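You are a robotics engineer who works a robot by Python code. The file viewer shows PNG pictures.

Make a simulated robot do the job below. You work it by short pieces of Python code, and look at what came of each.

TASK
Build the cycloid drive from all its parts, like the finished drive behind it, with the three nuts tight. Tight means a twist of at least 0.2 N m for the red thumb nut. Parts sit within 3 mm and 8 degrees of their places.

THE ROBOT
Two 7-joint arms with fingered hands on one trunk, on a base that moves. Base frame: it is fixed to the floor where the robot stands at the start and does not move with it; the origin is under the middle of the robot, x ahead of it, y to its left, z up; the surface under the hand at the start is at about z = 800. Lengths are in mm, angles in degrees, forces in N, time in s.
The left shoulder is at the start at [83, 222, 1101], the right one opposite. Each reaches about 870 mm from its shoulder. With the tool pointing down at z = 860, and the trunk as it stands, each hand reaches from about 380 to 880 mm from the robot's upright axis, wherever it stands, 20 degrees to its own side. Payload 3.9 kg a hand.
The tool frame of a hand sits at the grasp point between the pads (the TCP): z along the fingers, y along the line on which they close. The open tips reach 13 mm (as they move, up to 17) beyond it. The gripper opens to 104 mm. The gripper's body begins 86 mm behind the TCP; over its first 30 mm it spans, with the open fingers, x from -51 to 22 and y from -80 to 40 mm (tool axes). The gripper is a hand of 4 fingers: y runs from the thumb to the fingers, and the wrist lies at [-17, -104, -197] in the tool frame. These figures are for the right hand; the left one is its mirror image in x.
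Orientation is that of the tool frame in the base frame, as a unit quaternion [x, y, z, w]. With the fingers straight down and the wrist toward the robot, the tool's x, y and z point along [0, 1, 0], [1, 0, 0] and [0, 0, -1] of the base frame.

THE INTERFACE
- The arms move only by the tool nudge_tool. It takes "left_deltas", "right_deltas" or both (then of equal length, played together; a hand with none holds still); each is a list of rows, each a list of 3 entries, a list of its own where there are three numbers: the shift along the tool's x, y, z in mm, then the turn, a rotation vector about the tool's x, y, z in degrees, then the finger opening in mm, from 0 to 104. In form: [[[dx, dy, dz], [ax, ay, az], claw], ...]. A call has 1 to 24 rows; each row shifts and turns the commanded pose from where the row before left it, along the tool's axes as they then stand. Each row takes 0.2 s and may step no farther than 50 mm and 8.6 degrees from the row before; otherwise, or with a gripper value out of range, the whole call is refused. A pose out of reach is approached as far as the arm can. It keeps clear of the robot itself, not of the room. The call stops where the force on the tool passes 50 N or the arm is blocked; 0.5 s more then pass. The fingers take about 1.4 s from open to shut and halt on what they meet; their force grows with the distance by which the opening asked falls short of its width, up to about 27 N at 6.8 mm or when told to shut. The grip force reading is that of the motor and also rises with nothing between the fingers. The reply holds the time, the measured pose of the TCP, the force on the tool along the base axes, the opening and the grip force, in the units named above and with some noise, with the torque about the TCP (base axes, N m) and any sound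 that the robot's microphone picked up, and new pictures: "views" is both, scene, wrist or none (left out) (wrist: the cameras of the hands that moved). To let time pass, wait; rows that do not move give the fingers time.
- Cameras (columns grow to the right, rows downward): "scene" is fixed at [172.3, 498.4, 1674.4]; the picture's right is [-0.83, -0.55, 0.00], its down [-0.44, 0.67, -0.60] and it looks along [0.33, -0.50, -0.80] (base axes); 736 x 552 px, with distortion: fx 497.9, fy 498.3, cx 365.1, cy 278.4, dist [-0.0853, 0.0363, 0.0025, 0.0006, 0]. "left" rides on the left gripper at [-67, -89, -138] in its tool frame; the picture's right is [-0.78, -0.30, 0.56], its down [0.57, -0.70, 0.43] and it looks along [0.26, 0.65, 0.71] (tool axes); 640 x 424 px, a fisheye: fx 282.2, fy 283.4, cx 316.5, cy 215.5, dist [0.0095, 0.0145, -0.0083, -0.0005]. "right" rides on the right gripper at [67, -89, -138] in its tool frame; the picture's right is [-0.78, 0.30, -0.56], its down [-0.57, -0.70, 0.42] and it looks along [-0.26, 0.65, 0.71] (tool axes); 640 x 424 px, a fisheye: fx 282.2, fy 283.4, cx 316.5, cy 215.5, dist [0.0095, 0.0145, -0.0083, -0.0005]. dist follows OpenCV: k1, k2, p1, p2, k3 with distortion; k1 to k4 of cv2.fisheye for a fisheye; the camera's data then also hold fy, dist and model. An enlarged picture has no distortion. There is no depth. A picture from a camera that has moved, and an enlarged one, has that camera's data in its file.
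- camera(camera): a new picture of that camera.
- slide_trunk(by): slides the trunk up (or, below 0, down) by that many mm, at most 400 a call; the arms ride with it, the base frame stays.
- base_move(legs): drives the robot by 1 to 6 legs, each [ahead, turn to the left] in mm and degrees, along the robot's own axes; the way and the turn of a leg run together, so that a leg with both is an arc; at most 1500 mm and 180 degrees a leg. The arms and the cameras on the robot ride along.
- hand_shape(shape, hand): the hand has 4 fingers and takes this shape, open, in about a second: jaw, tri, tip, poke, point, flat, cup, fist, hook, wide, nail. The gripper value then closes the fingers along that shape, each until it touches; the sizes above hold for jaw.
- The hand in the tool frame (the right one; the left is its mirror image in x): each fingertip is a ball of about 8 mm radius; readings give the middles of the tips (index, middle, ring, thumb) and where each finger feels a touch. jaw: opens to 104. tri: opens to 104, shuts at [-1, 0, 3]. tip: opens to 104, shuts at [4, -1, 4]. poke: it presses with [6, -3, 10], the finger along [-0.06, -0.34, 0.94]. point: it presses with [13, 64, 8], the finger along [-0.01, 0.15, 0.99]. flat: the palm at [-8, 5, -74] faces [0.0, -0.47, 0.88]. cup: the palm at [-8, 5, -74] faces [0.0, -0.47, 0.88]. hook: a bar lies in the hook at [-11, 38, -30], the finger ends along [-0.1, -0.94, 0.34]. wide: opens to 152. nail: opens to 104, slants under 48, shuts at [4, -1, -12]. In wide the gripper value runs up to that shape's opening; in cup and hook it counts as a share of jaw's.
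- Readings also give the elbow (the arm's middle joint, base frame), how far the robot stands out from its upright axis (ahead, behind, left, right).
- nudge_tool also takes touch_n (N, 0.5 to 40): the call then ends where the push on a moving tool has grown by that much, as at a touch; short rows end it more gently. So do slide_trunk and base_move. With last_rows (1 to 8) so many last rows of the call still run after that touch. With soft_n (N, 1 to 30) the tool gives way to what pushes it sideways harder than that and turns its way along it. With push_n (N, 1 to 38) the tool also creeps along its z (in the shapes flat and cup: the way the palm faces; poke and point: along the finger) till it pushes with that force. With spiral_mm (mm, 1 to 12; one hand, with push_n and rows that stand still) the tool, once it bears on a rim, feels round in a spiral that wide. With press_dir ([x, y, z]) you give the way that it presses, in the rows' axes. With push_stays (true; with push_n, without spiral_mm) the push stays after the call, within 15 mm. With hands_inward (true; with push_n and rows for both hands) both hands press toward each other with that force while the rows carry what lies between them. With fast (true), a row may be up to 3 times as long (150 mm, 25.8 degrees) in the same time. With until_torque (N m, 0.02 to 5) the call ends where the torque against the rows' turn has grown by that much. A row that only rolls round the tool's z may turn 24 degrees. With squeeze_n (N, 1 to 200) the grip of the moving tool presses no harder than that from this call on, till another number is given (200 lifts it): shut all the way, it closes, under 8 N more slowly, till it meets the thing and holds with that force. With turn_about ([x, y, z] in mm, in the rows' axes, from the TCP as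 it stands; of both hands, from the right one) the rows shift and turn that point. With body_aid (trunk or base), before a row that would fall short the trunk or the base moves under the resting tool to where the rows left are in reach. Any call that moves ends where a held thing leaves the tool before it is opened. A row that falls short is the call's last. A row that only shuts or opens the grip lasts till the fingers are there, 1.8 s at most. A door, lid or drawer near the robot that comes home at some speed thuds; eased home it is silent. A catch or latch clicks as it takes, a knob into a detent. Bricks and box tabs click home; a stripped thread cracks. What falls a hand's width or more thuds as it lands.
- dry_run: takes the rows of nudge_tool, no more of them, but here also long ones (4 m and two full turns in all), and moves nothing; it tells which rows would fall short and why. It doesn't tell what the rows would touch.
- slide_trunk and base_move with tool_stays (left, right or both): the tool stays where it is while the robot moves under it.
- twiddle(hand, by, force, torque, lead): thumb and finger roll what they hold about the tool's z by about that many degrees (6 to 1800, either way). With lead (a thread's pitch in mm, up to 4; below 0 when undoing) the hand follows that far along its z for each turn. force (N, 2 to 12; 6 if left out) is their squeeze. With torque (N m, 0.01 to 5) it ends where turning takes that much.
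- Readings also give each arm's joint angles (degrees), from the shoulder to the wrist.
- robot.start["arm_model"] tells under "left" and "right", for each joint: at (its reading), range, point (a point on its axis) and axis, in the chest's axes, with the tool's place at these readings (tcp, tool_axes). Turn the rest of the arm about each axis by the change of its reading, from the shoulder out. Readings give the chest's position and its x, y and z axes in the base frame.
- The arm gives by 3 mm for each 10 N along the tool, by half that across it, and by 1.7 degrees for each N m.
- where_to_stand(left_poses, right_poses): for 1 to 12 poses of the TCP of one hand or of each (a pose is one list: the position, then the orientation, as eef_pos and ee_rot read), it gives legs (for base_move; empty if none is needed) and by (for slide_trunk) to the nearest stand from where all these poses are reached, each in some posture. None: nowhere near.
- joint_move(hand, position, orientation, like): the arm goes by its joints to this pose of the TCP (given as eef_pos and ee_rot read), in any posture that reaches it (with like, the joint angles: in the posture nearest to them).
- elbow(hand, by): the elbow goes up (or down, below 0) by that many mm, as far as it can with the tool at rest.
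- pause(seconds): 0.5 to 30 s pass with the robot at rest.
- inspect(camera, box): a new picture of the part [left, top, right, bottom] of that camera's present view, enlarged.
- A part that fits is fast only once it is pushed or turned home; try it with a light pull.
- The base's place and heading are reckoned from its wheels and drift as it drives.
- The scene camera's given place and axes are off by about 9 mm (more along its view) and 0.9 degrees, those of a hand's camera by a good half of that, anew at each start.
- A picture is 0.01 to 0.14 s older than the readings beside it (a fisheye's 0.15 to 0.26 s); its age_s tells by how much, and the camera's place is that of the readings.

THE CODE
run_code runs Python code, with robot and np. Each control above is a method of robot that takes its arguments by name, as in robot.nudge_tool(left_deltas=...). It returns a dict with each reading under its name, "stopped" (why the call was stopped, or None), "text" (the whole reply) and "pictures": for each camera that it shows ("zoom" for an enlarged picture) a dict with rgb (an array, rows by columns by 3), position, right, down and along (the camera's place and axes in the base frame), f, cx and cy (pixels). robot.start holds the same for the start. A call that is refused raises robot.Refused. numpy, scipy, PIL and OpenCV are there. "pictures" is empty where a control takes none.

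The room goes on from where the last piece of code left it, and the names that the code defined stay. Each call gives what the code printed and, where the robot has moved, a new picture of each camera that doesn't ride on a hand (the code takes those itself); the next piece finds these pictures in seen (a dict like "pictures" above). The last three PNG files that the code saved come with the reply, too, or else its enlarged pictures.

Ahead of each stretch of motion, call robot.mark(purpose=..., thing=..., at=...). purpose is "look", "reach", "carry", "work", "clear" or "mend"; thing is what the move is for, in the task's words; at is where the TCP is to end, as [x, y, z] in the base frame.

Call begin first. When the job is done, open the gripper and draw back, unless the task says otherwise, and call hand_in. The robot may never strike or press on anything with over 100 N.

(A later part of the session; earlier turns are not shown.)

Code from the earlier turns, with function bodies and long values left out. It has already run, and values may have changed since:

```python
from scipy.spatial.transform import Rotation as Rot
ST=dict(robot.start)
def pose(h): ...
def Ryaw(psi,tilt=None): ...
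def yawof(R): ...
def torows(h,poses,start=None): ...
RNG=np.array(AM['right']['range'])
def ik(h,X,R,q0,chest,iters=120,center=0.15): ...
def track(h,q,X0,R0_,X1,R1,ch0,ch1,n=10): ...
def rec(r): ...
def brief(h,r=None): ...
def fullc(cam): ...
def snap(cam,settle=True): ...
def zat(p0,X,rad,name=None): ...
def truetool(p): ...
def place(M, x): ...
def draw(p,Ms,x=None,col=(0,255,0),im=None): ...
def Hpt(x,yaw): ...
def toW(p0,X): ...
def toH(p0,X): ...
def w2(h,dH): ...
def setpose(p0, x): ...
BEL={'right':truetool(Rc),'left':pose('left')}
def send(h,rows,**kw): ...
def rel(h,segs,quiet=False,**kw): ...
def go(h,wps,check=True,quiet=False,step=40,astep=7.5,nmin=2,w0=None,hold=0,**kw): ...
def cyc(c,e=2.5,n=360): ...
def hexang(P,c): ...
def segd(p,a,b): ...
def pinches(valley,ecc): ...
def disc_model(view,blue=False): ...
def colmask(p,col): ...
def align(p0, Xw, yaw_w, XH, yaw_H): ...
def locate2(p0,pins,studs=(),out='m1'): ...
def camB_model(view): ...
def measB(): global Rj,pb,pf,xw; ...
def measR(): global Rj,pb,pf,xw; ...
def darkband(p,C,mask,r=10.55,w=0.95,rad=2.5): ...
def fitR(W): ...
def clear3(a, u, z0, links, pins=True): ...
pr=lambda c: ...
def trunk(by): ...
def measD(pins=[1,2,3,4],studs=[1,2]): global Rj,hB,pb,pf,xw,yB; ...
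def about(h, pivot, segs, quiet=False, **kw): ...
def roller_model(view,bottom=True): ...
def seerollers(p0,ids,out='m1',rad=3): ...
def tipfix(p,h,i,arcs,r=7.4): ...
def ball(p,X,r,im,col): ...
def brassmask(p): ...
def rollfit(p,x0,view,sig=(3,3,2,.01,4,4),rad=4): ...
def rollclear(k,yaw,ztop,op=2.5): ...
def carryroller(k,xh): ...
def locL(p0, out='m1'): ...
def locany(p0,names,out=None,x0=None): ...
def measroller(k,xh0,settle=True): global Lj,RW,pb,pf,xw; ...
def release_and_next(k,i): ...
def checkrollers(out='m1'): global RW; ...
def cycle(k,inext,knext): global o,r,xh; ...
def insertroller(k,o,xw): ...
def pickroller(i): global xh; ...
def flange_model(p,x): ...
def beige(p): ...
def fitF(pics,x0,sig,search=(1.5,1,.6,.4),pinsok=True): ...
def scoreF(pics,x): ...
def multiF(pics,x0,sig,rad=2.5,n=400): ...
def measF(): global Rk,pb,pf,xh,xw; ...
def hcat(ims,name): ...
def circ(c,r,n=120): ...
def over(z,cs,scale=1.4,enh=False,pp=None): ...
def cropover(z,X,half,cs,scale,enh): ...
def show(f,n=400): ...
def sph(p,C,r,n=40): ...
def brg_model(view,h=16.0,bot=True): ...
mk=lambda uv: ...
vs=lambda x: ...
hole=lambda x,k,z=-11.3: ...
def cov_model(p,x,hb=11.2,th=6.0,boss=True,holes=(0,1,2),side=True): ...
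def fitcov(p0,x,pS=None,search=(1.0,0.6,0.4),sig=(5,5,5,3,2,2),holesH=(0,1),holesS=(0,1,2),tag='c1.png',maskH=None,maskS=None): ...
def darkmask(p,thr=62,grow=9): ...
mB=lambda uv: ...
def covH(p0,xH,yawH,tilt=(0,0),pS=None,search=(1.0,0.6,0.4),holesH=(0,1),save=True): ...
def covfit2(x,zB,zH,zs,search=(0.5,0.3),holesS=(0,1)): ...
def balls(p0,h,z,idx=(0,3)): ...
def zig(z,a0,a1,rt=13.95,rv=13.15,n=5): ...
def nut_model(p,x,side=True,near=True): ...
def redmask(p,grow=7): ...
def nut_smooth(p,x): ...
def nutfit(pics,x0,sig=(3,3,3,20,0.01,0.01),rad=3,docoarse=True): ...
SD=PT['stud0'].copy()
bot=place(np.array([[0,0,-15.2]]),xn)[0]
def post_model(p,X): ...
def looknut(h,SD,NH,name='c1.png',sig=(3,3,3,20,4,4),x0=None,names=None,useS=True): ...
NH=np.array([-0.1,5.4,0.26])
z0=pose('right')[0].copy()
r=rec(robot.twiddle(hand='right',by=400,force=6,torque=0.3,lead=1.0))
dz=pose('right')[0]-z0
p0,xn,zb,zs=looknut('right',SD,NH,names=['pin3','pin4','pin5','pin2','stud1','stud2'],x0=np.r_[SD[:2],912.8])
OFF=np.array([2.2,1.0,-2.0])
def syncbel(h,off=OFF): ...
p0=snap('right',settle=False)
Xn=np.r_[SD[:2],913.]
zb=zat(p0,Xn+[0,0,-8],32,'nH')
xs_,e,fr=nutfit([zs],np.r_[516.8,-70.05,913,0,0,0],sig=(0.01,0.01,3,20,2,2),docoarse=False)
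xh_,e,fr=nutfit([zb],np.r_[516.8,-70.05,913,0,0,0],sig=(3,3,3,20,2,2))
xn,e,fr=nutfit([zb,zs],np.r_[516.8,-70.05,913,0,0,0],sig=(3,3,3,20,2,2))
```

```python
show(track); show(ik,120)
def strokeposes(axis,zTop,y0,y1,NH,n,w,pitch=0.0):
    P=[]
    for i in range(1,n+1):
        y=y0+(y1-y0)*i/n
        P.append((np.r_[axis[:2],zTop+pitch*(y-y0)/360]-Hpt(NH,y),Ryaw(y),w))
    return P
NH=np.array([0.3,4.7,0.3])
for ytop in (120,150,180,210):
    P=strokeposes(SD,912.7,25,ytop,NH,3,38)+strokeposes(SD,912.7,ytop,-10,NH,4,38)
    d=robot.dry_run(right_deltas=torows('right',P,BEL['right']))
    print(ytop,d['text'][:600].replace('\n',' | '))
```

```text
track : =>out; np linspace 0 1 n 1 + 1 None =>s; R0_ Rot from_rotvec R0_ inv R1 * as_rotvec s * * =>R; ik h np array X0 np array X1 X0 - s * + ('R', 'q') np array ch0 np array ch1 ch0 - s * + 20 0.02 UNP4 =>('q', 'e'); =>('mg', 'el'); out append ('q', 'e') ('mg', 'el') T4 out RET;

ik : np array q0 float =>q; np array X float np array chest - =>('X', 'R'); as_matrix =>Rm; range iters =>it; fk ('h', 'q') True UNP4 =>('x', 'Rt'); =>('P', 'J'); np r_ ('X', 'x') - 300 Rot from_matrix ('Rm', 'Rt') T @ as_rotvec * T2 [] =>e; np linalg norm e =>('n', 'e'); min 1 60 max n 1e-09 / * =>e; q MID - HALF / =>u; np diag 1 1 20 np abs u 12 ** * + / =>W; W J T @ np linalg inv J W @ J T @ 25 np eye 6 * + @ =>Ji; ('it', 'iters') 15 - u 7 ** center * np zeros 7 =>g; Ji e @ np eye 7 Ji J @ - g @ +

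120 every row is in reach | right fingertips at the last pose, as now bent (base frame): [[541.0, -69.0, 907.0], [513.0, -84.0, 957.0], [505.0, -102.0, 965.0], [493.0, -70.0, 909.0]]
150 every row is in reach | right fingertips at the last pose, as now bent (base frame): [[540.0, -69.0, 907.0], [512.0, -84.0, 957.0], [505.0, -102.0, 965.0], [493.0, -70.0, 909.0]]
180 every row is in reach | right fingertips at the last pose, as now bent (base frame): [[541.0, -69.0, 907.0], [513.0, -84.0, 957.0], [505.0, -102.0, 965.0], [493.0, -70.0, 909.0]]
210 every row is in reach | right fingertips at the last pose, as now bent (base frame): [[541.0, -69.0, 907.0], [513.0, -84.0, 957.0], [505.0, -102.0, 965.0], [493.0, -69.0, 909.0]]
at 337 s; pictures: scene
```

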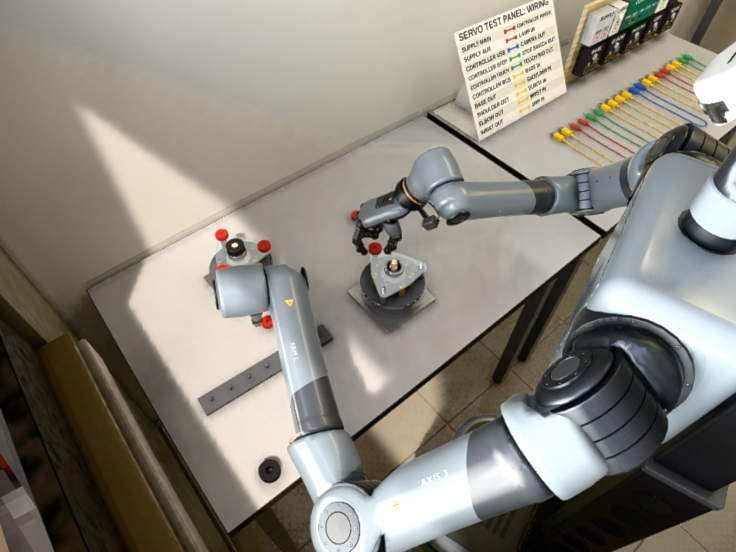

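```python
def simstroke(h,axis,zTop,ys,NH,q=None):
    q=np.array(ST[h+'_joint angles'] if q is None else q,float); ch=np.array(ST['chest position'])
    for y in ys:
        X=np.r_[axis[:2],zTop]-Hpt(NH,y)
        q,e,mg,el=ik(h,X,Ryaw(y),q,ch,30,0.02)
        print(y,np.round(q),np.round(e,1),np.round(mg,1),np.round(el))
    return q
q=simstroke('right',SD,912.7,list(range(25,211,20)),NH)
q=simstroke('right',SD,912.7,list(range(185,-30,-20)),NH,q)
print(RNG)
```

```text
25 [ 20.  36. -40. 122.  23. -76.  33.] 0.0 22.1 [ 195. -370. 1006.]
45 [ 24.  41. -38. 120.  42. -69.  12.] 0.0 23.7 [ 207. -391. 1028.]
65 [ 29.  45. -38. 116.  62. -67. -11.] 0.0 28.4 [ 228. -400. 1053.]
85 [ 36.  45. -39. 108.  79. -71. -34.] 0.0 35.8 [ 254. -394. 1071.]
105 [ 43.  42. -41.  99.  90. -80. -55.] 0.0 35.1 [ 282. -376. 1086.]
125 [ 50.  39. -46.  90.  98. -89. -74.] 0.0 25.9 [ 310. -352. 1104.]
145 [ 59.  36. -54.  82. 105. -96. -91.] 0.0 19.0 [ 337. -328. 1133.]
165 [  70.   34.  -67.   76.  112. -100. -109.] 0.0 15.0 [ 359. -301. 1170.]
185 [  79.   31.  -81.   73.  116. -102. -127.] 0.0 13.2 [ 372. -271. 1206.]
205 [  86.   28.  -91.   75.  117. -102. -144.] 0.0 12.8 [ 378. -248. 1233.]
185 [  85.   31.  -89.   72.  123.  -97. -130.] 0.0 17.7 [ 376. -262. 1231.]
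165 [  82.   36.  -85.   74.  126.  -91. -115.] 0.0 24.3 [ 370. -291. 1225.]
145 [ 78.  42. -82.  80. 127. -81. -99.] 0.0 34.0 [ 358. -326. 1220.]
125 [ 76.  50. -81.  89. 126. -68. -82.] 0.0 38.2 [ 342. -360. 1223.]
105 [ 76.  57. -84.  98. 122. -53. -64.] 0.0 41.8 [ 324. -389. 1235.]
85 [ 80.  63. -92. 109. 112. -36. -38.] 0.0 35.1 [ 309. -407. 1260.]
65 [  88.   66. -108.  118.   80.  -21.    9.] 0.0 25.9 [ 302. -411. 1288.]
45 [ 72.  68. -95. 123.  46. -34.  47.] 0.0 21.4 [ 282. -436. 1237.]
25 [ 64.  66. -88. 125.  32. -51.  71.] 0.0 18.8 [ 280. -435. 1205.]
5 [ 61.  60. -85. 126.  28. -68.  90.] 0.0 18.2 [ 291. -420. 1183.]
-15 [ 61.  53. -84. 124.  30. -85. 107.] 0.0 20.2 [ 309. -394. 1166.]
[[ -66.  170.]
 [ -23.  147.]
 [-147.  147.]
 [   2.  144.]
 [-164.  164.]
 [-115.  115.]
 [-172.  172.]]
at 337 s; pictures: none, as the robot has not moved
```

```python
def rollrows(h,piv,rows,quiet=False,**kw):
    rows=[[[float(round(v,3)) for v in a],[float(round(v,3)) for v in b],float(w)] for a,b,w in rows]
    p_before=pose(h)
    r=rec(robot.nudge_tool(**{h+'_deltas':rows},turn_about=[float(v) for v in piv],**kw))
    p,R=BEL[h]; c=p+R.apply(piv)
    if r['stopped']:
        dR=p_before[1].inv()*pose(h)[1]
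        R=R*dR
        for a,b,w in rows: c=c+BEL[h][1].apply([0,0,a[2]])
    else:
        for a,b,w in rows:
            c=c+R.apply(a); R=R*Rot.from_rotvec(np.radians(b))
    BEL[h]=(c-R.apply(piv),R)
    if not quiet: brief(h,r)
    return r
PIV=np.array([4.4,-1.4,0])
Rn=pose('right')[1]; y0=yawof(Rn)
BEL['right']=(truetool(p0)[0],Rn)
fix=np.degrees((Rn.inv()*Ryaw(y0)).as_rotvec()); print(y0,fix)
robot.mark(purpose='work',thing='red thumb nut',at=[float(v) for v in (np.r_[SD[:2],910.]).round(1)])
n=7; dy=140-y0
rows=[([-8.25/2,2.5/2,-0.05],fix/2,38)]*2+[([0,0,0],[0,0,-dy/n],38)]*n
r=rollrows('right',PIV,rows)
def nutH(h,zguess,SD,name='c1.png',scene=True):
    p0=snap(h); setpose(p0,BEL[h][0])
    Xn=np.r_[SD[:2],zguess]
    zb=zat(p0,Xn+[0,0,-6],32,'nH')
    xh_,e,fr=nutfit([zb],np.r_[Xn,0,0,0],sig=(4,4,1.0,20,1,1),rad=5); print('hand',xh_,e,fr,'H',toH(p0,xh_[:3]))
    ims=[draw(zb,nut_model(zb,xh_),xh_)]
    xs_=None
    if scene:
        pS=fullc('scene'); zs=zat(pS,Xn+[0,0,-8],32,'nS')
        xs_,e,fr=nutfit([zs],np.r_[Xn,0,0,0],sig=(0.01,0.01,3,20,1,1),docoarse=False); print('scene',xs_,e,fr)
        ims.append(draw(zs,nut_model(zs,xs_),xs_))
    hcat(ims,name)
    return p0,xh_,xs_
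SD0=np.array([516.8,-70.05,909.])
p0,xh_,xs_=nutH('right',912.7,SD0)
```

```text
25.26273127766735 [-0.18 -1.79 -0.  ]
t=338.9 right pos [519.4 -67.  910.3] yaw 140.05 z-axis [-0.3   0.11] w 38.6 gf 0.0 F [0.2, -0.4, -0.1] M [0.0, -0.01, 0.0] stop: None
   tips [[8.7, 25.2, 3.7], [-11.4, -3.1, -46.1], [-29.8, -6.6, -54.1], [0.8, -27.0, 2.0]] q [51.5, 32.8, -43.5, 84.3, 96.4, -100.3, -85.7] chest 1223.3
    {"right joints allow a turn about the tool's z of": [190.0, -100.0]}
hand [515.24 -68.29 911.98  13.07  -0.56   0.17] 0.03 0.97 H [ 1.27  2.28 -0.39]
scene [516.8  -70.05 912.65  -0.12  -0.01  -0.14] 0.037 1.0
at 339 s; pictures: scene, nH.png, nS.png, c1.png
```

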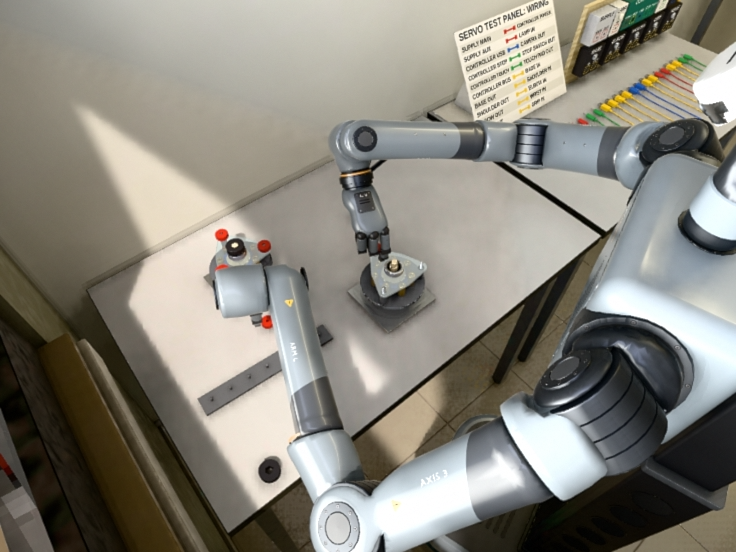

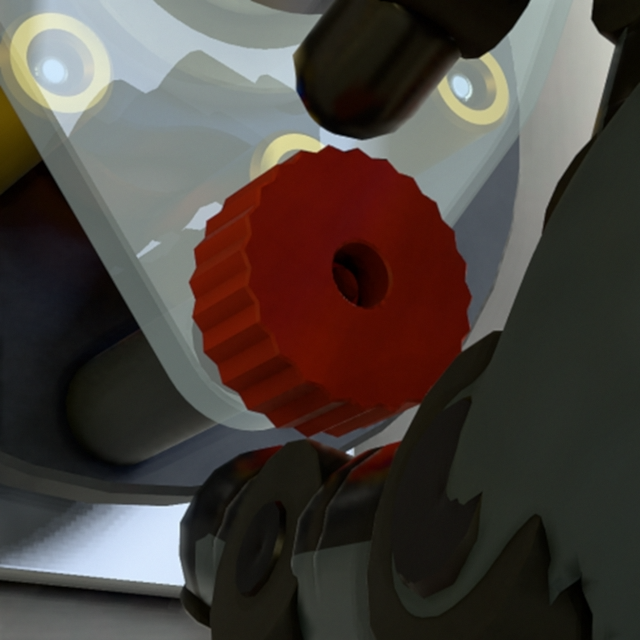

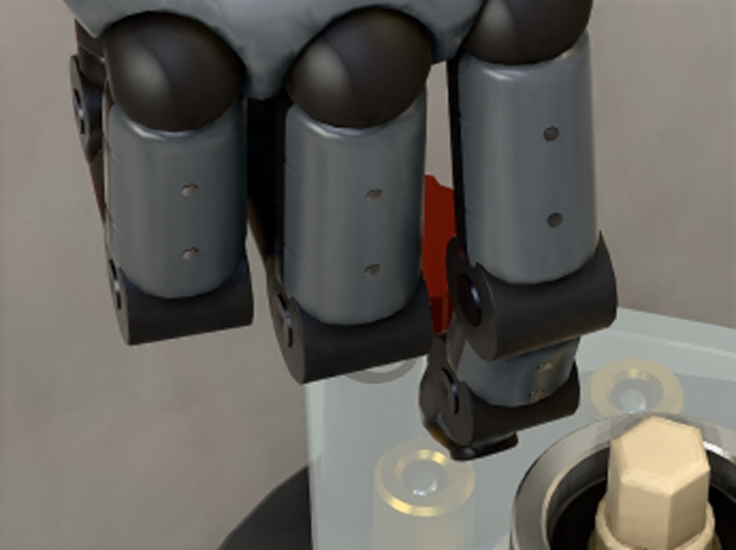

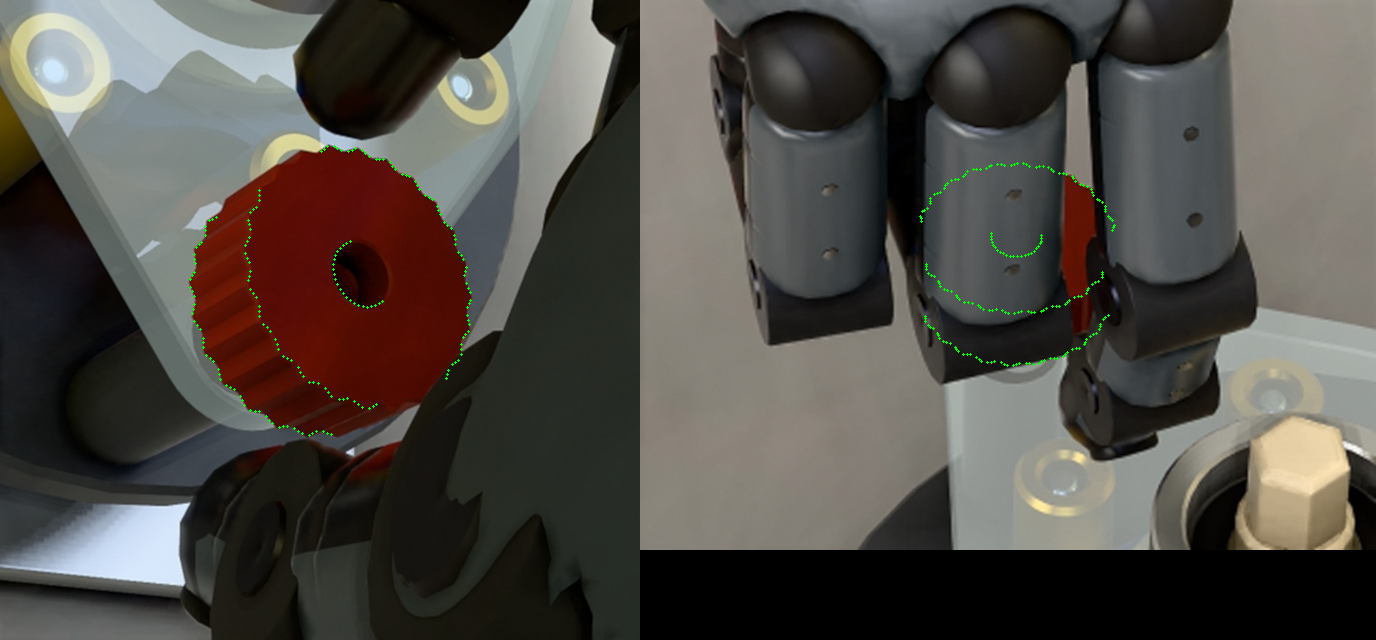

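```python
n=10
rows=[([-2.0,0.5,0.2],[0,0,0],34),([0,0,0],[0,0,0],0)]+[([0,0,0],[0,0,145/n],0)]*n
r=rollrows('right',PIV,rows,squeeze_n=8,until_torque=0.3)
p0,xh_,xs_=nutH('right',912.3,SD0)
print(ST['right_mean force'],ST['right_touch'],ST['right_moment'])
```

```text
t=342.9 right pos [518.5 -75.3 911.6] yaw -5.11 z-axis [0.34 0.31] w 21.2 gf 7.9 F [-2.0, -3.7, -0.4] M [-0.04, 0.0, 0.04] stop: None
   tips [[8.1, 16.9, 4.4], [-10.1, -1.9, -57.4], [-30.4, -4.6, -63.8], [-2.3, -20.4, 3.5]] q [21.1, 27.7, -45.0, 119.0, 2.8, -91.9, 60.6] chest 1224.3
    {'right_touch': [[8.2, 11.2, 3.8], None, None, [1.5, -14.5, 2.6]], "right joints allow a turn about the tool's z of": [40.0, -250.0]}
hand [517.75 -69.43 910.73  11.31  -0.88  -0.4 ] 0.038 0.98 H [-0.53  4.82 -1.45]
scene [516.8  -70.05 912.32   9.92  -0.51   0.23] 0.043 0.97
[-1.28, -3.27, -0.15] [[7.7, 11.5, 3.5], None, None, [2.1, -15.4, 3.5]] [0.02, 0.01, 0.02]
at 343 s; pictures: scene, nH.png, nS.png, c1.png
```

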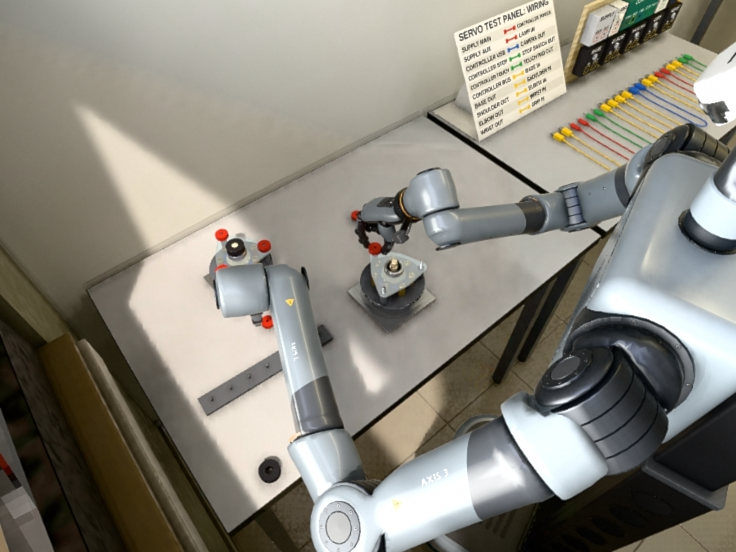

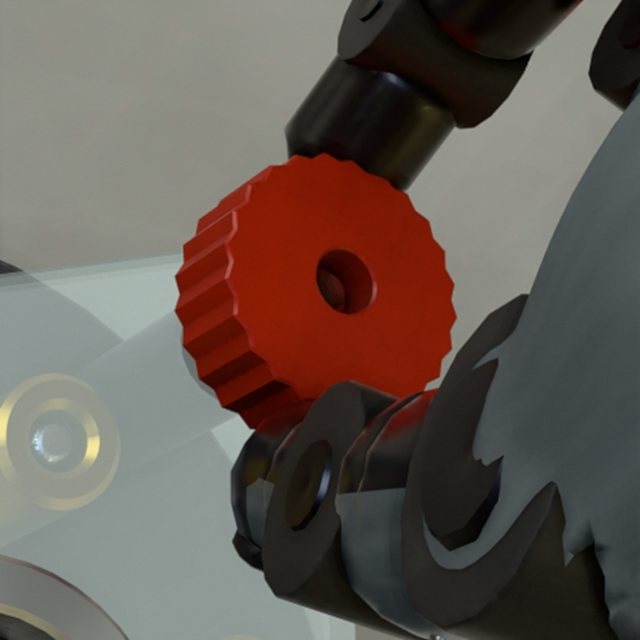

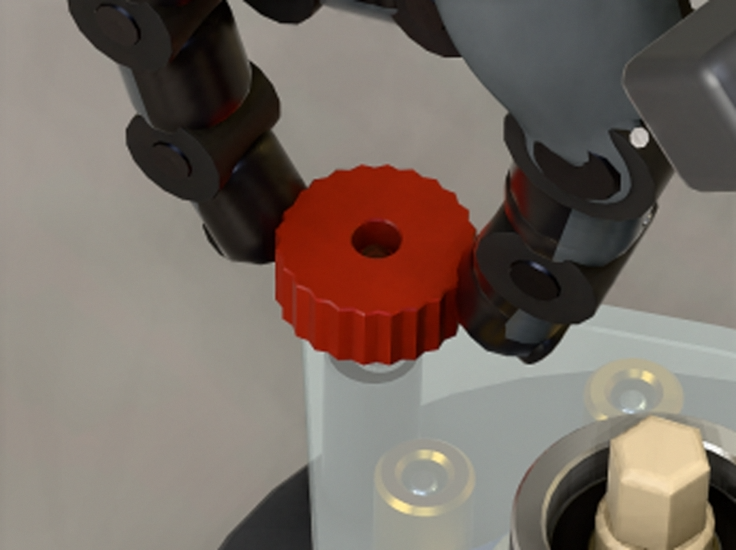

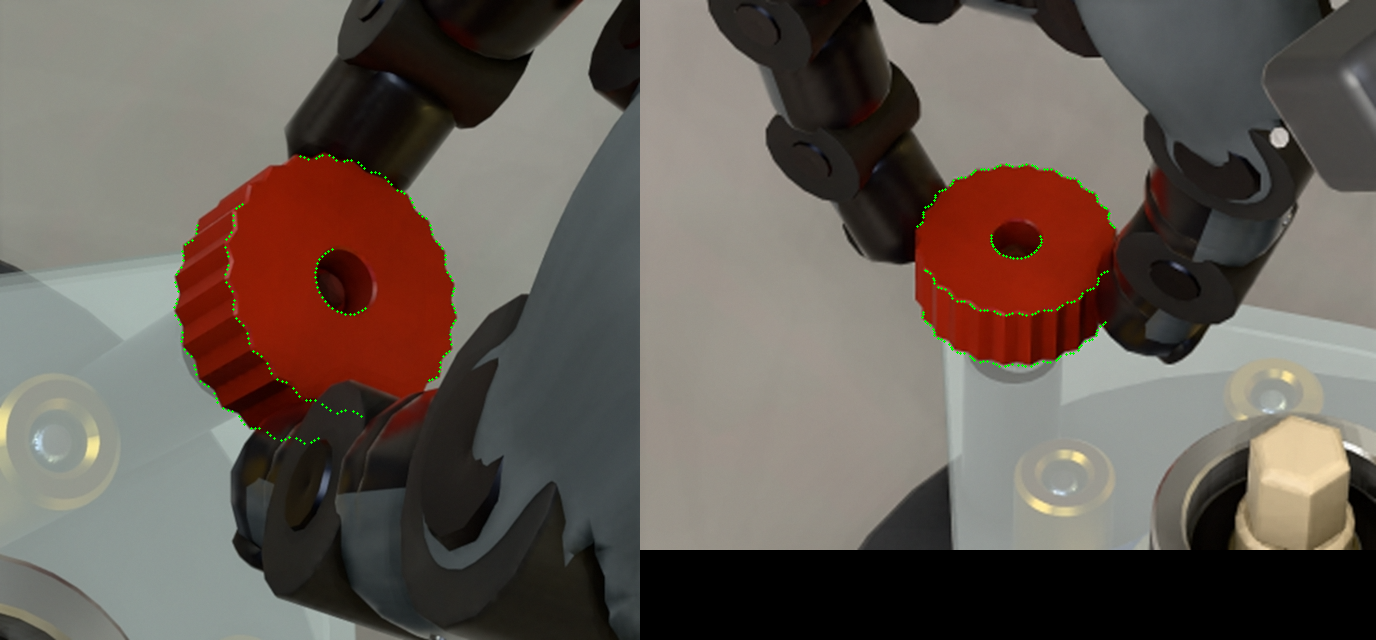

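```python
def nutz(SD,zg):
    pS=fullc('scene'); zs=zat(pS,np.r_[SD[:2],zg-8],32,None)
    xs_,e,fr=nutfit([zs],np.r_[SD[:2],zg,0,0,0],sig=(0.01,0.01,3,20,1,1),docoarse=False)
    return xs_,e,fr,zs
def back(h,piv,ang,dz=0.4,w=36,sh=(0,0)):
    n=int(np.ceil(abs(ang)/18.5))
    rows=[([0,0,0],[0,0,0],w)]+[([0,0,0],[0,0,-ang/n],w)]*n+[([sh[0],sh[1],dz],[0,0,0],w-3.5)]
    return rollrows(h,piv,rows,quiet=True)
def fwd(h,piv,ang,sq=8,tq=0.3,step=14.5):
    n=int(np.ceil(abs(ang)/step))
    rows=[([0,0,0],[0,0,0],0)]+[([0,0,0],[0,0,ang/n],0)]*n
    return rollrows(h,piv,rows,quiet=True,squeeze_n=sq,until_torque=tq)
def rep(h,r,SD,zg):
    xs_,e,fr,zs=nutz(SD,zg)
    print('t %.1f'%ST['t'],'yaw %.1f'%yawof(pose(h)[1]),'pos',pose(h)[0],'F',ST[h+'_wrist_force'],'M',ST[h+'_moment'],'gf',ST[h+'_grasp_force'],'nut z %.2f'%xs_[2],fr,'stop',r['stopped'],[k for k in r if 'sound' in k or 'heard' in k])
    return xs_,zs
zg=912.3
for i in range(4):
    back('right',PIV,145,sh=(0.5,0) if i==0 else (0,0))
    r=fwd('right',PIV,145)
    xs_,zs=rep('right',r,SD0,zg-0.4); zg=xs_[2]
    if r['stopped']: break
hcat([draw(zs,nut_model(zs,xs_),xs_)],'c1.png')
print(r['text'][-600:])
```

```text
t 350.6 yaw -4.9 pos [518.5 -73.1 910.3] F [-0.9, 1.2, -0.1] M [-0.02, 0.0, -0.01] gf 8.2 nut z 911.92 0.96 stop None []
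t 357.8 yaw -5.1 pos [519.5 -74.1 910.5] F [-2.1, 1.5, -0.2] M [0.0, 0.0, 0.07] gf 7.7 nut z 911.68 0.96 stop None []
t 364.8 yaw -5.4 pos [517.8 -73.7 909.4] F [-2.1, -0.9, -0.4] M [-0.04, 0.0, 0.06] gf 7.9 nut z 911.14 0.92 stop None []
t 371.5 yaw -5.3 pos [518.8 -74.3 910.2] F [-1.9, -0.1, -0.2] M [0.0, 0.0, 0.03] gf 8.1 nut z 910.76 0.94 stop None []
rasp_force: 8.1
right_shape: tip
right_fingertips: [[8.0, 16.3, 3.8], [-10.5, -2.2, -57.1], [-29.8, -4.7, -64.1], [0.2, -21.0, 3.7]]
right_touch: [[6.8, 11.7, 3.8], -, -, [1.0, -14.7, 3.0]]
right_joint angles: [26.1, 34.8, -50.2, 120.0, 8.7, -90.5, 68.0]
right_elbow: [220.5, -357.8, 1011.9]
right joints allow a turn about the tool's z of: [40.0, -250.0]
trunk travel left (down, up): [-677.0, 263.0]
robot x, y, heading: [0.0, 0.6, -0.1]
stands out: [686.0, 235.0, 490.0, 431.0]
chest position: [0.0, 0.9, 1225.4]
chest axes: [[1.0, -0.0002, -0.0004], [0.0002, 1.0, -0.0004], [0.0004, 0.0004, 1.0]]
at 372 s; pictures: scene, c1.png
```

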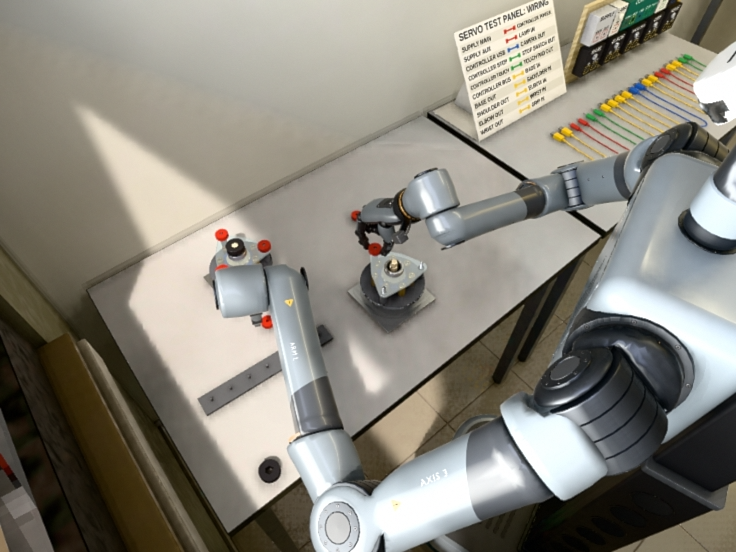

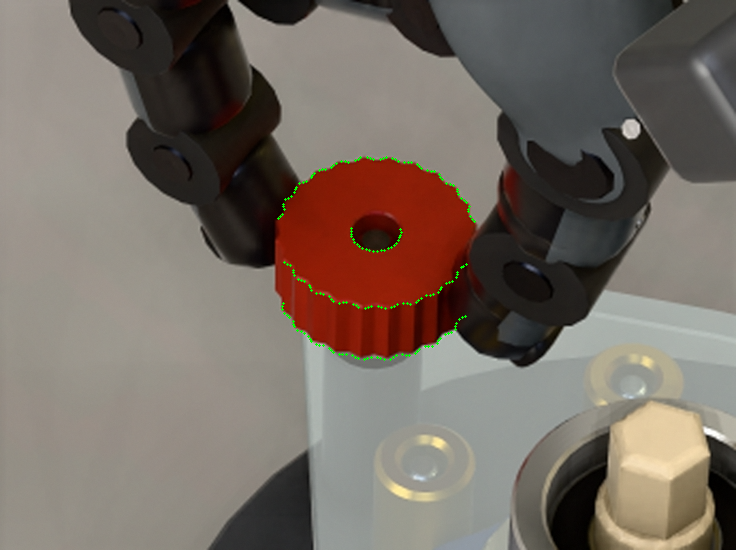

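```python
for i in range(2):
    back('right',PIV,145,dz=0.3)
    r=fwd('right',PIV,145,sq=16,tq=0.3,step=9.7)
    xs_,zs=rep('right',r,SD0,zg-0.3); zg=xs_[2]
    if r['stopped'] or abs(ST['right_moment'][2])>0.12: break
hcat([draw(zs,nut_model(zs,xs_),xs_)],'c1.png')
print(r['text'][:200]); print(r['text'][-1000:])
```

```text
t 379.5 yaw -4.9 pos [518.6 -72.9 908.9] F [-1.8, 1.7, 0.2] M [0.0, 0.02, 0.03] gf 15.9 nut z 910.39 0.95 stop None []
t 387.5 yaw -5.7 pos [517.7 -74.4 907.4] F [-2.1, -3.2, -0.3] M [-0.03, 0.0, 0.07] gf 15.9 nut z 909.99 0.97 stop None []
t: 387.5
left_eef_pos: [632.5, 183.6, 908.6]
left_ee_rot: [0.867, 0.498, 0.001, 0.003]
left_wrist_force: [0.5, -1.2, -0.4]
left_moment: [-0.01, 0.0, -0.01]
left_width: 42.8
left_grasp_force: 0.0
left_
: 0.0
left_shape: tip
left_fingertips: [[-9.3, 27.8, 4.6], [11.2, -2.7, -46.3], [29.9, -6.7, -53.6], [-0.2, -29.8, 3.3]]
left_joint angles: [31.8, 47.8, -35.3, 101.0, 49.8, -60.9, 12.5]
left_elbow: [234.8, 408.6, 1065.2]
right_eef_pos: [517.7, -74.4, 907.4]
right_ee_rot: [0.741, 0.671, 0.005, 0.0]
right_wrist_force: [-2.1, -3.2, -0.3]
right_moment: [-0.03, 0.0, 0.07]
right_width: 20.7
right_grasp_force: 15.9
right_shape: tip
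right_fingertips: [[8.1, 15.9, 5.0], [-11.0, -3.0, -58.6], [-30.3, -3.6, -64.6], [-0.8, -18.4, 2.3]]
right_touch: [[8.2, 12.6, 4.3], -, -, [0.2, -14.2, 2.8]]
right_joint angles: [28.9, 38.2, -53.2, 120.9, 10.7, -89.8, 72.1]
right_elbow: [230.3, -369.5, 1024.0]
right joints allow a turn about the tool's z of: [40.0, -250.0]
trunk travel left (down, up): [-677.0, 263.0]
robot x, y, heading: [0.0, 0.6, -0.1]
stands out: [686.0, 235.0, 490.0, 443.0]
chest position: [-0.1, -0.1, 1222.7]
chest axes: [[1.0, -0.0002, -0.0003], [0.0002, 1.0, 0.0002], [0.0003, -0.0002, 1.0]]
at 387 s; pictures: scene, c1.png
```

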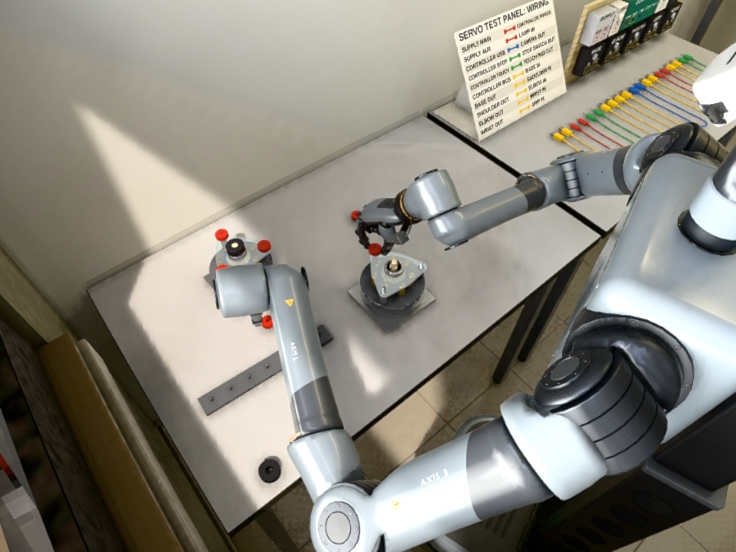

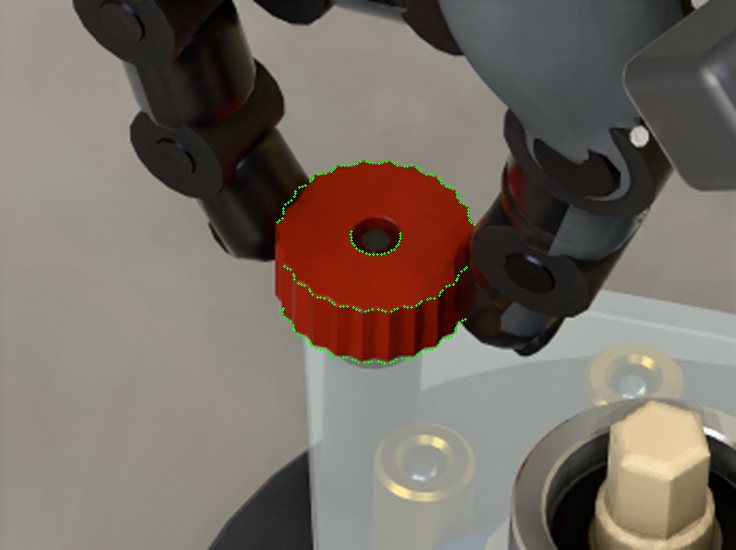

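```python
back('right',PIV,110,dz=0.0)
print(yawof(pose('right')[1]),ST['right_wrist_force'],ST['right_moment'])
r=fwd('right',PIV,110,sq=18,tq=0.3,step=6.5)
xs_,zs=rep('right',r,SD0,zg-0.1); zg=xs_[2]
hcat([draw(zs,nut_model(zs,xs_),xs_)],'c1.png')
print(r['text'][-1100:])
```

```text
104.47645436768266 [-0.9, 0.9, -0.5] [0.03, -0.05, 0.0]
t 395.5 yaw -5.4 pos [519.1 -74.2 908.4] F [-1.2, -0.2, 0.0] M [-0.02, -0.03, 0.12] gf 18.2 nut z 909.70 0.96 stop None []
_wrist_force: [-0.5, -0.4, -0.5]
left_moment: [-0.03, -0.01, 0.03]
left_width: 42.8
left_grasp_force: 0.2
left_shape: tip
left_fingertips: [[-9.3, 27.8, 4.6], [11.2, -2.7, -46.3], [29.9, -6.7, -53.6], [-0.2, -29.8, 3.3]]
left_joint angles: [31.8, 47.7, -35.3, 100.9, 49.8, -60.7, 12.4]
left_elbow: [238.5, 411.3, 1068.8]
right_eef_pos: [519.1, -74.2, 908.4]
right_ee_rot: [0.74, 0.673, 0.002, 0.0]
right_wrist_force: [-1.2, -0.2, 0.0]
right_moment: [-0.02, -0.03, 0.12]
right_width: 20.1
right_grasp_force: 18.2
right_shape: tip
right_fingertips: [[8.9, 16.2, 4.1], [-11.0, -2.2, -57.2], [-29.8, -4.4, -63.9], [-2.5, -19.9, 2.9]]
right_touch: [[7.1, 11.2, 4.0], -, -, [-0.6, -13.0, 3.0]]
right_joint angles: [30.7, 39.7, -54.9, 120.9, 12.4, -89.1, 73.9]
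right_elbow: [240.9, -374.2, 1034.1]
right joints allow a turn about the tool's z of: [40.0, -250.0]
trunk travel left (down, up): [-677.0, 263.0]
robot x, y, heading: [0.0, 0.6, -0.1]
stands out: [686.0, 235.0, 490.0, 447.0]
chest position: [0.7, -0.5, 1224.0]
chest axes: [[1.0, 0.0001, 0.0001], [-0.0001, 1.0, 0.0002], [-0.0001, -0.0002, 1.0]]
at 395 s; pictures: scene, c1.png
```

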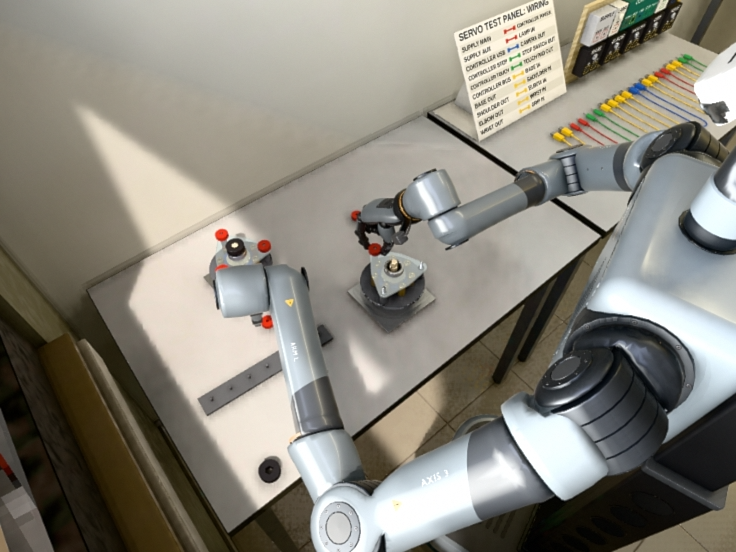

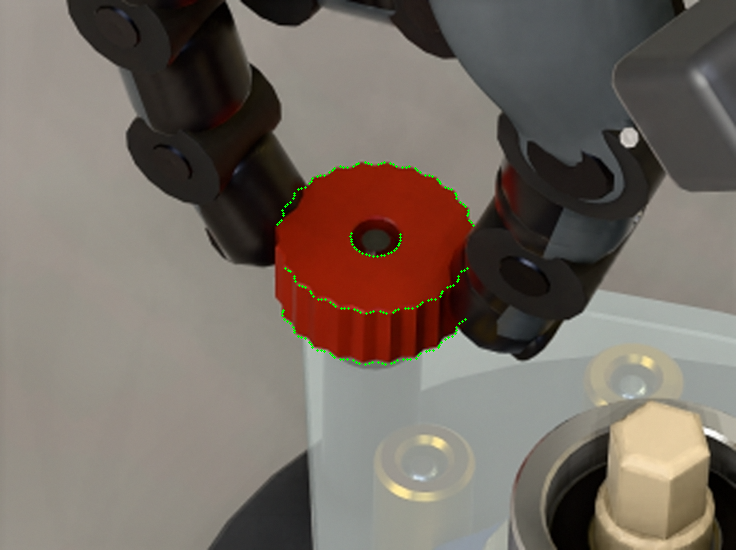

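```python
back('right',PIV,100,dz=0.0)
print(yawof(pose('right')[1]),ST['right_wrist_force'],ST['right_moment'])
r=fwd('right',PIV,100,sq=20,tq=0.3,step=5)
xs_,zs=rep('right',r,SD0,zg-0.1); zg=xs_[2]
hcat([draw(zs,nut_model(zs,xs_),xs_)],'c1.png')
print(r['text'][-1100:])
rc=robot.camera(camera='scene'); print(rc['text'][:300], list(rc.keys()))
```

```text
94.47127826117001 [-0.1, 0.2, -0.5] [0.0, -0.01, -0.03]
t 403.2 yaw 35.6 pos [521.4 -71.5 907.7] F [-1.1, 0.2, -0.9] M [0.02, 0.02, 0.22] gf 20.3 nut z 909.60 0.98 stop stopped in row 14 (right hand): the torque grew by the amount asked; the commanded pose is now the measured one []
pe: tip
left_fingertips: [[-9.3, 27.8, 4.6], [11.2, -2.7, -46.3], [29.9, -6.7, -53.6], [-0.2, -29.8, 3.3]]
left_joint angles: [31.7, 47.7, -35.3, 100.8, 49.7, -60.7, 12.4]
left_elbow: [238.5, 411.3, 1068.8]
right_eef_pos: [521.4, -71.5, 907.7]
right_ee_rot: [0.457, 0.89, 0.002, -0.002]
right_wrist_force: [-1.1, 0.2, -0.9]
right_moment: [0.02, 0.02, 0.22]
right_width: 18.4
right_grasp_force: 20.3
right_shape: tip
right_fingertips: [[8.0, 16.0, 4.2], [-10.7, -3.0, -57.6], [-30.6, -4.6, -64.3], [-3.2, -18.6, 3.8]]
right_touch: [[7.2, 12.3, 4.1], -, -, [-1.1, -14.0, 2.6]]
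right_joint angles: [34.4, 54.2, -54.0, 122.5, 38.2, -60.0, 36.0]
right_elbow: [233.9, -426.8, 1089.9]
right joints allow a turn about the tool's z of: [80.0, -210.0]
trunk travel left (down, up): [-677.0, 263.0]
robot x, y, heading: [0.0, 0.6, -0.1]
stands out: [686.0, 235.0, 490.0, 499.0]
chest position: [-0.3, -0.5, 1225.1]
chest axes: [[1.0, -0.0002, -0.0002], [0.0002, 1.0, 0.0002], [0.0002, -0.0002, 1.0]]
stopped in row 14 (right hand): the torque grew by the amount asked; the commanded pose is now the measured one
taken ['stopped', 'text', 'taken', 'pictures']
at 403 s; pictures: scene, c1.png
```

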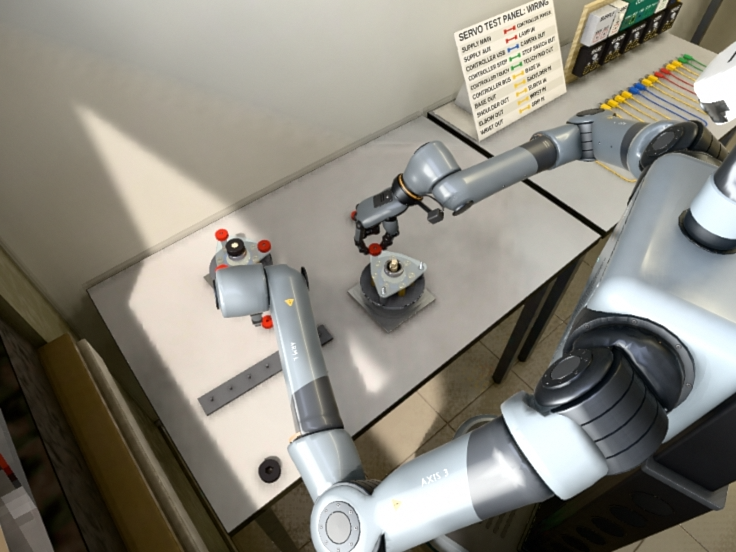

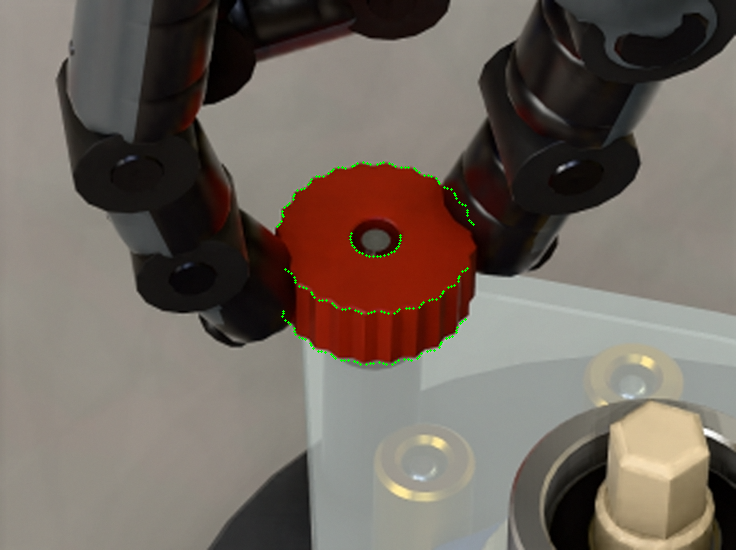

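```python
def meanM(h,n=4):
    M=[ST[h+'_moment']];F=[]
    for i in range(n):
        rec(robot.pause(seconds=0.5)); M.append(ST[h+'_moment']); F.append(ST[h+'_mean force'])
    return np.array(M),np.mean(F,0)
print('phase',xs_[3])
r=rollrows('right',PIV,[([0,0,0],[0,0,3.6],0)]*5,until_torque=0.2)
M,F=meanM('right',2); print(M,F)
xs_,zs=rep('right',r,SD0,zg); print('phase',xs_[3])
hcat([draw(zs,nut_model(zs,xs_),xs_)],'c1.png')
```

```text
phase 11.163377803053796
t=405.1 right pos [521.9 -77.7 907.9] yaw 17.41 z-axis [-0.05  0.32] w 18.7 gf 20.4 F [2.9, -8.3, -0.4] M [-0.03, -0.04, 0.16] stop: None
   tips [[8.0, 16.0, 4.2], [-10.7, -3.0, -57.6], [-30.6, -4.6, -64.3], [1.2, -17.6, 2.7]] q [31.5, 49.1, -53.8, 123.1, 24.4, -71.4, 54.9] chest 1225.5
    {'right_touch': [[8.1, 11.5, 4.3], None, None, [3.5, -14.1, 2.3]], "right joints allow a turn about the tool's z of": [60.0, -230.0]}
[[-0.03 -0.04  0.16]
 [ 0.   -0.06  0.15]
 [-0.03 -0.05  0.16]] [ 2.07 -8.86  0.22]
t 406.1 yaw 17.4 pos [522.  -77.6 908.1] F [2.5, -9.0, 1.0] M [-0.03, -0.05, 0.16] gf 20.2 nut z 909.59 0.98 stop None []
phase 0.07276635449419322
at 406 s; pictures: scene, c1.png
```

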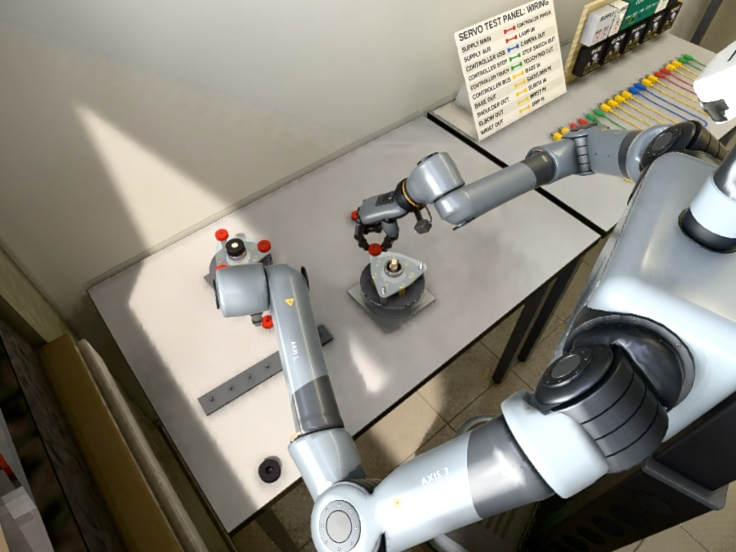

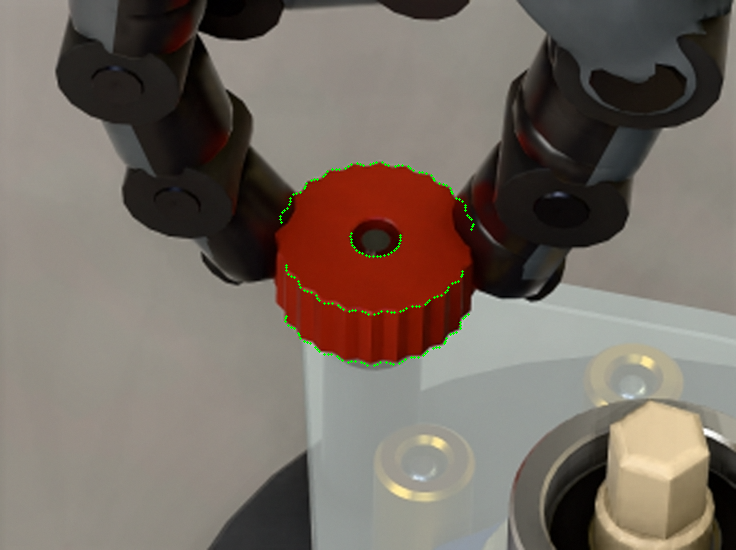

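```python
p0,xh_,xs_=nutH('right',909.6,SD0)
print('phase',xs_[3],xh_[3])
back('right',PIV,50,dz=0.0)
print(yawof(pose('right')[1]),pose('right')[0],ST['right_wrist_force'],ST['right_moment'])
p0,xh_,xs_=nutH('right',909.6,SD0,name='c2.png')
print(ST['right_fingertips'])
```

```text
hand [516.13 -65.46 909.06  14.64  -0.59  -0.79] 0.035 0.98 H [-0.42  8.98 -0.89]
scene [516.8  -70.05 909.58   0.06  -0.66   0.07] 0.052 0.97
phase 0.05684305875123754 14.636614366676628
67.51301052944306 [521.4 -68.9 908.8] [0.8, 0.2, -0.1] [-0.03, 0.01, 0.01]
hand [518.88 -68.88 908.7    0.32   0.36  -1.01] 0.035 0.99 H [ 0.64  2.67 -1.27]
scene [516.8  -70.05 910.01   0.46   1.07   0.65] 0.028 0.94
[[8.5, 22.5, 4.9], [-12.0, -3.6, -46.2], [-29.6, -6.9, -53.4], [-0.1, -25.1, 3.3]]
at 411 s; pictures: scene, nH.png, nS.png, c2.png
```

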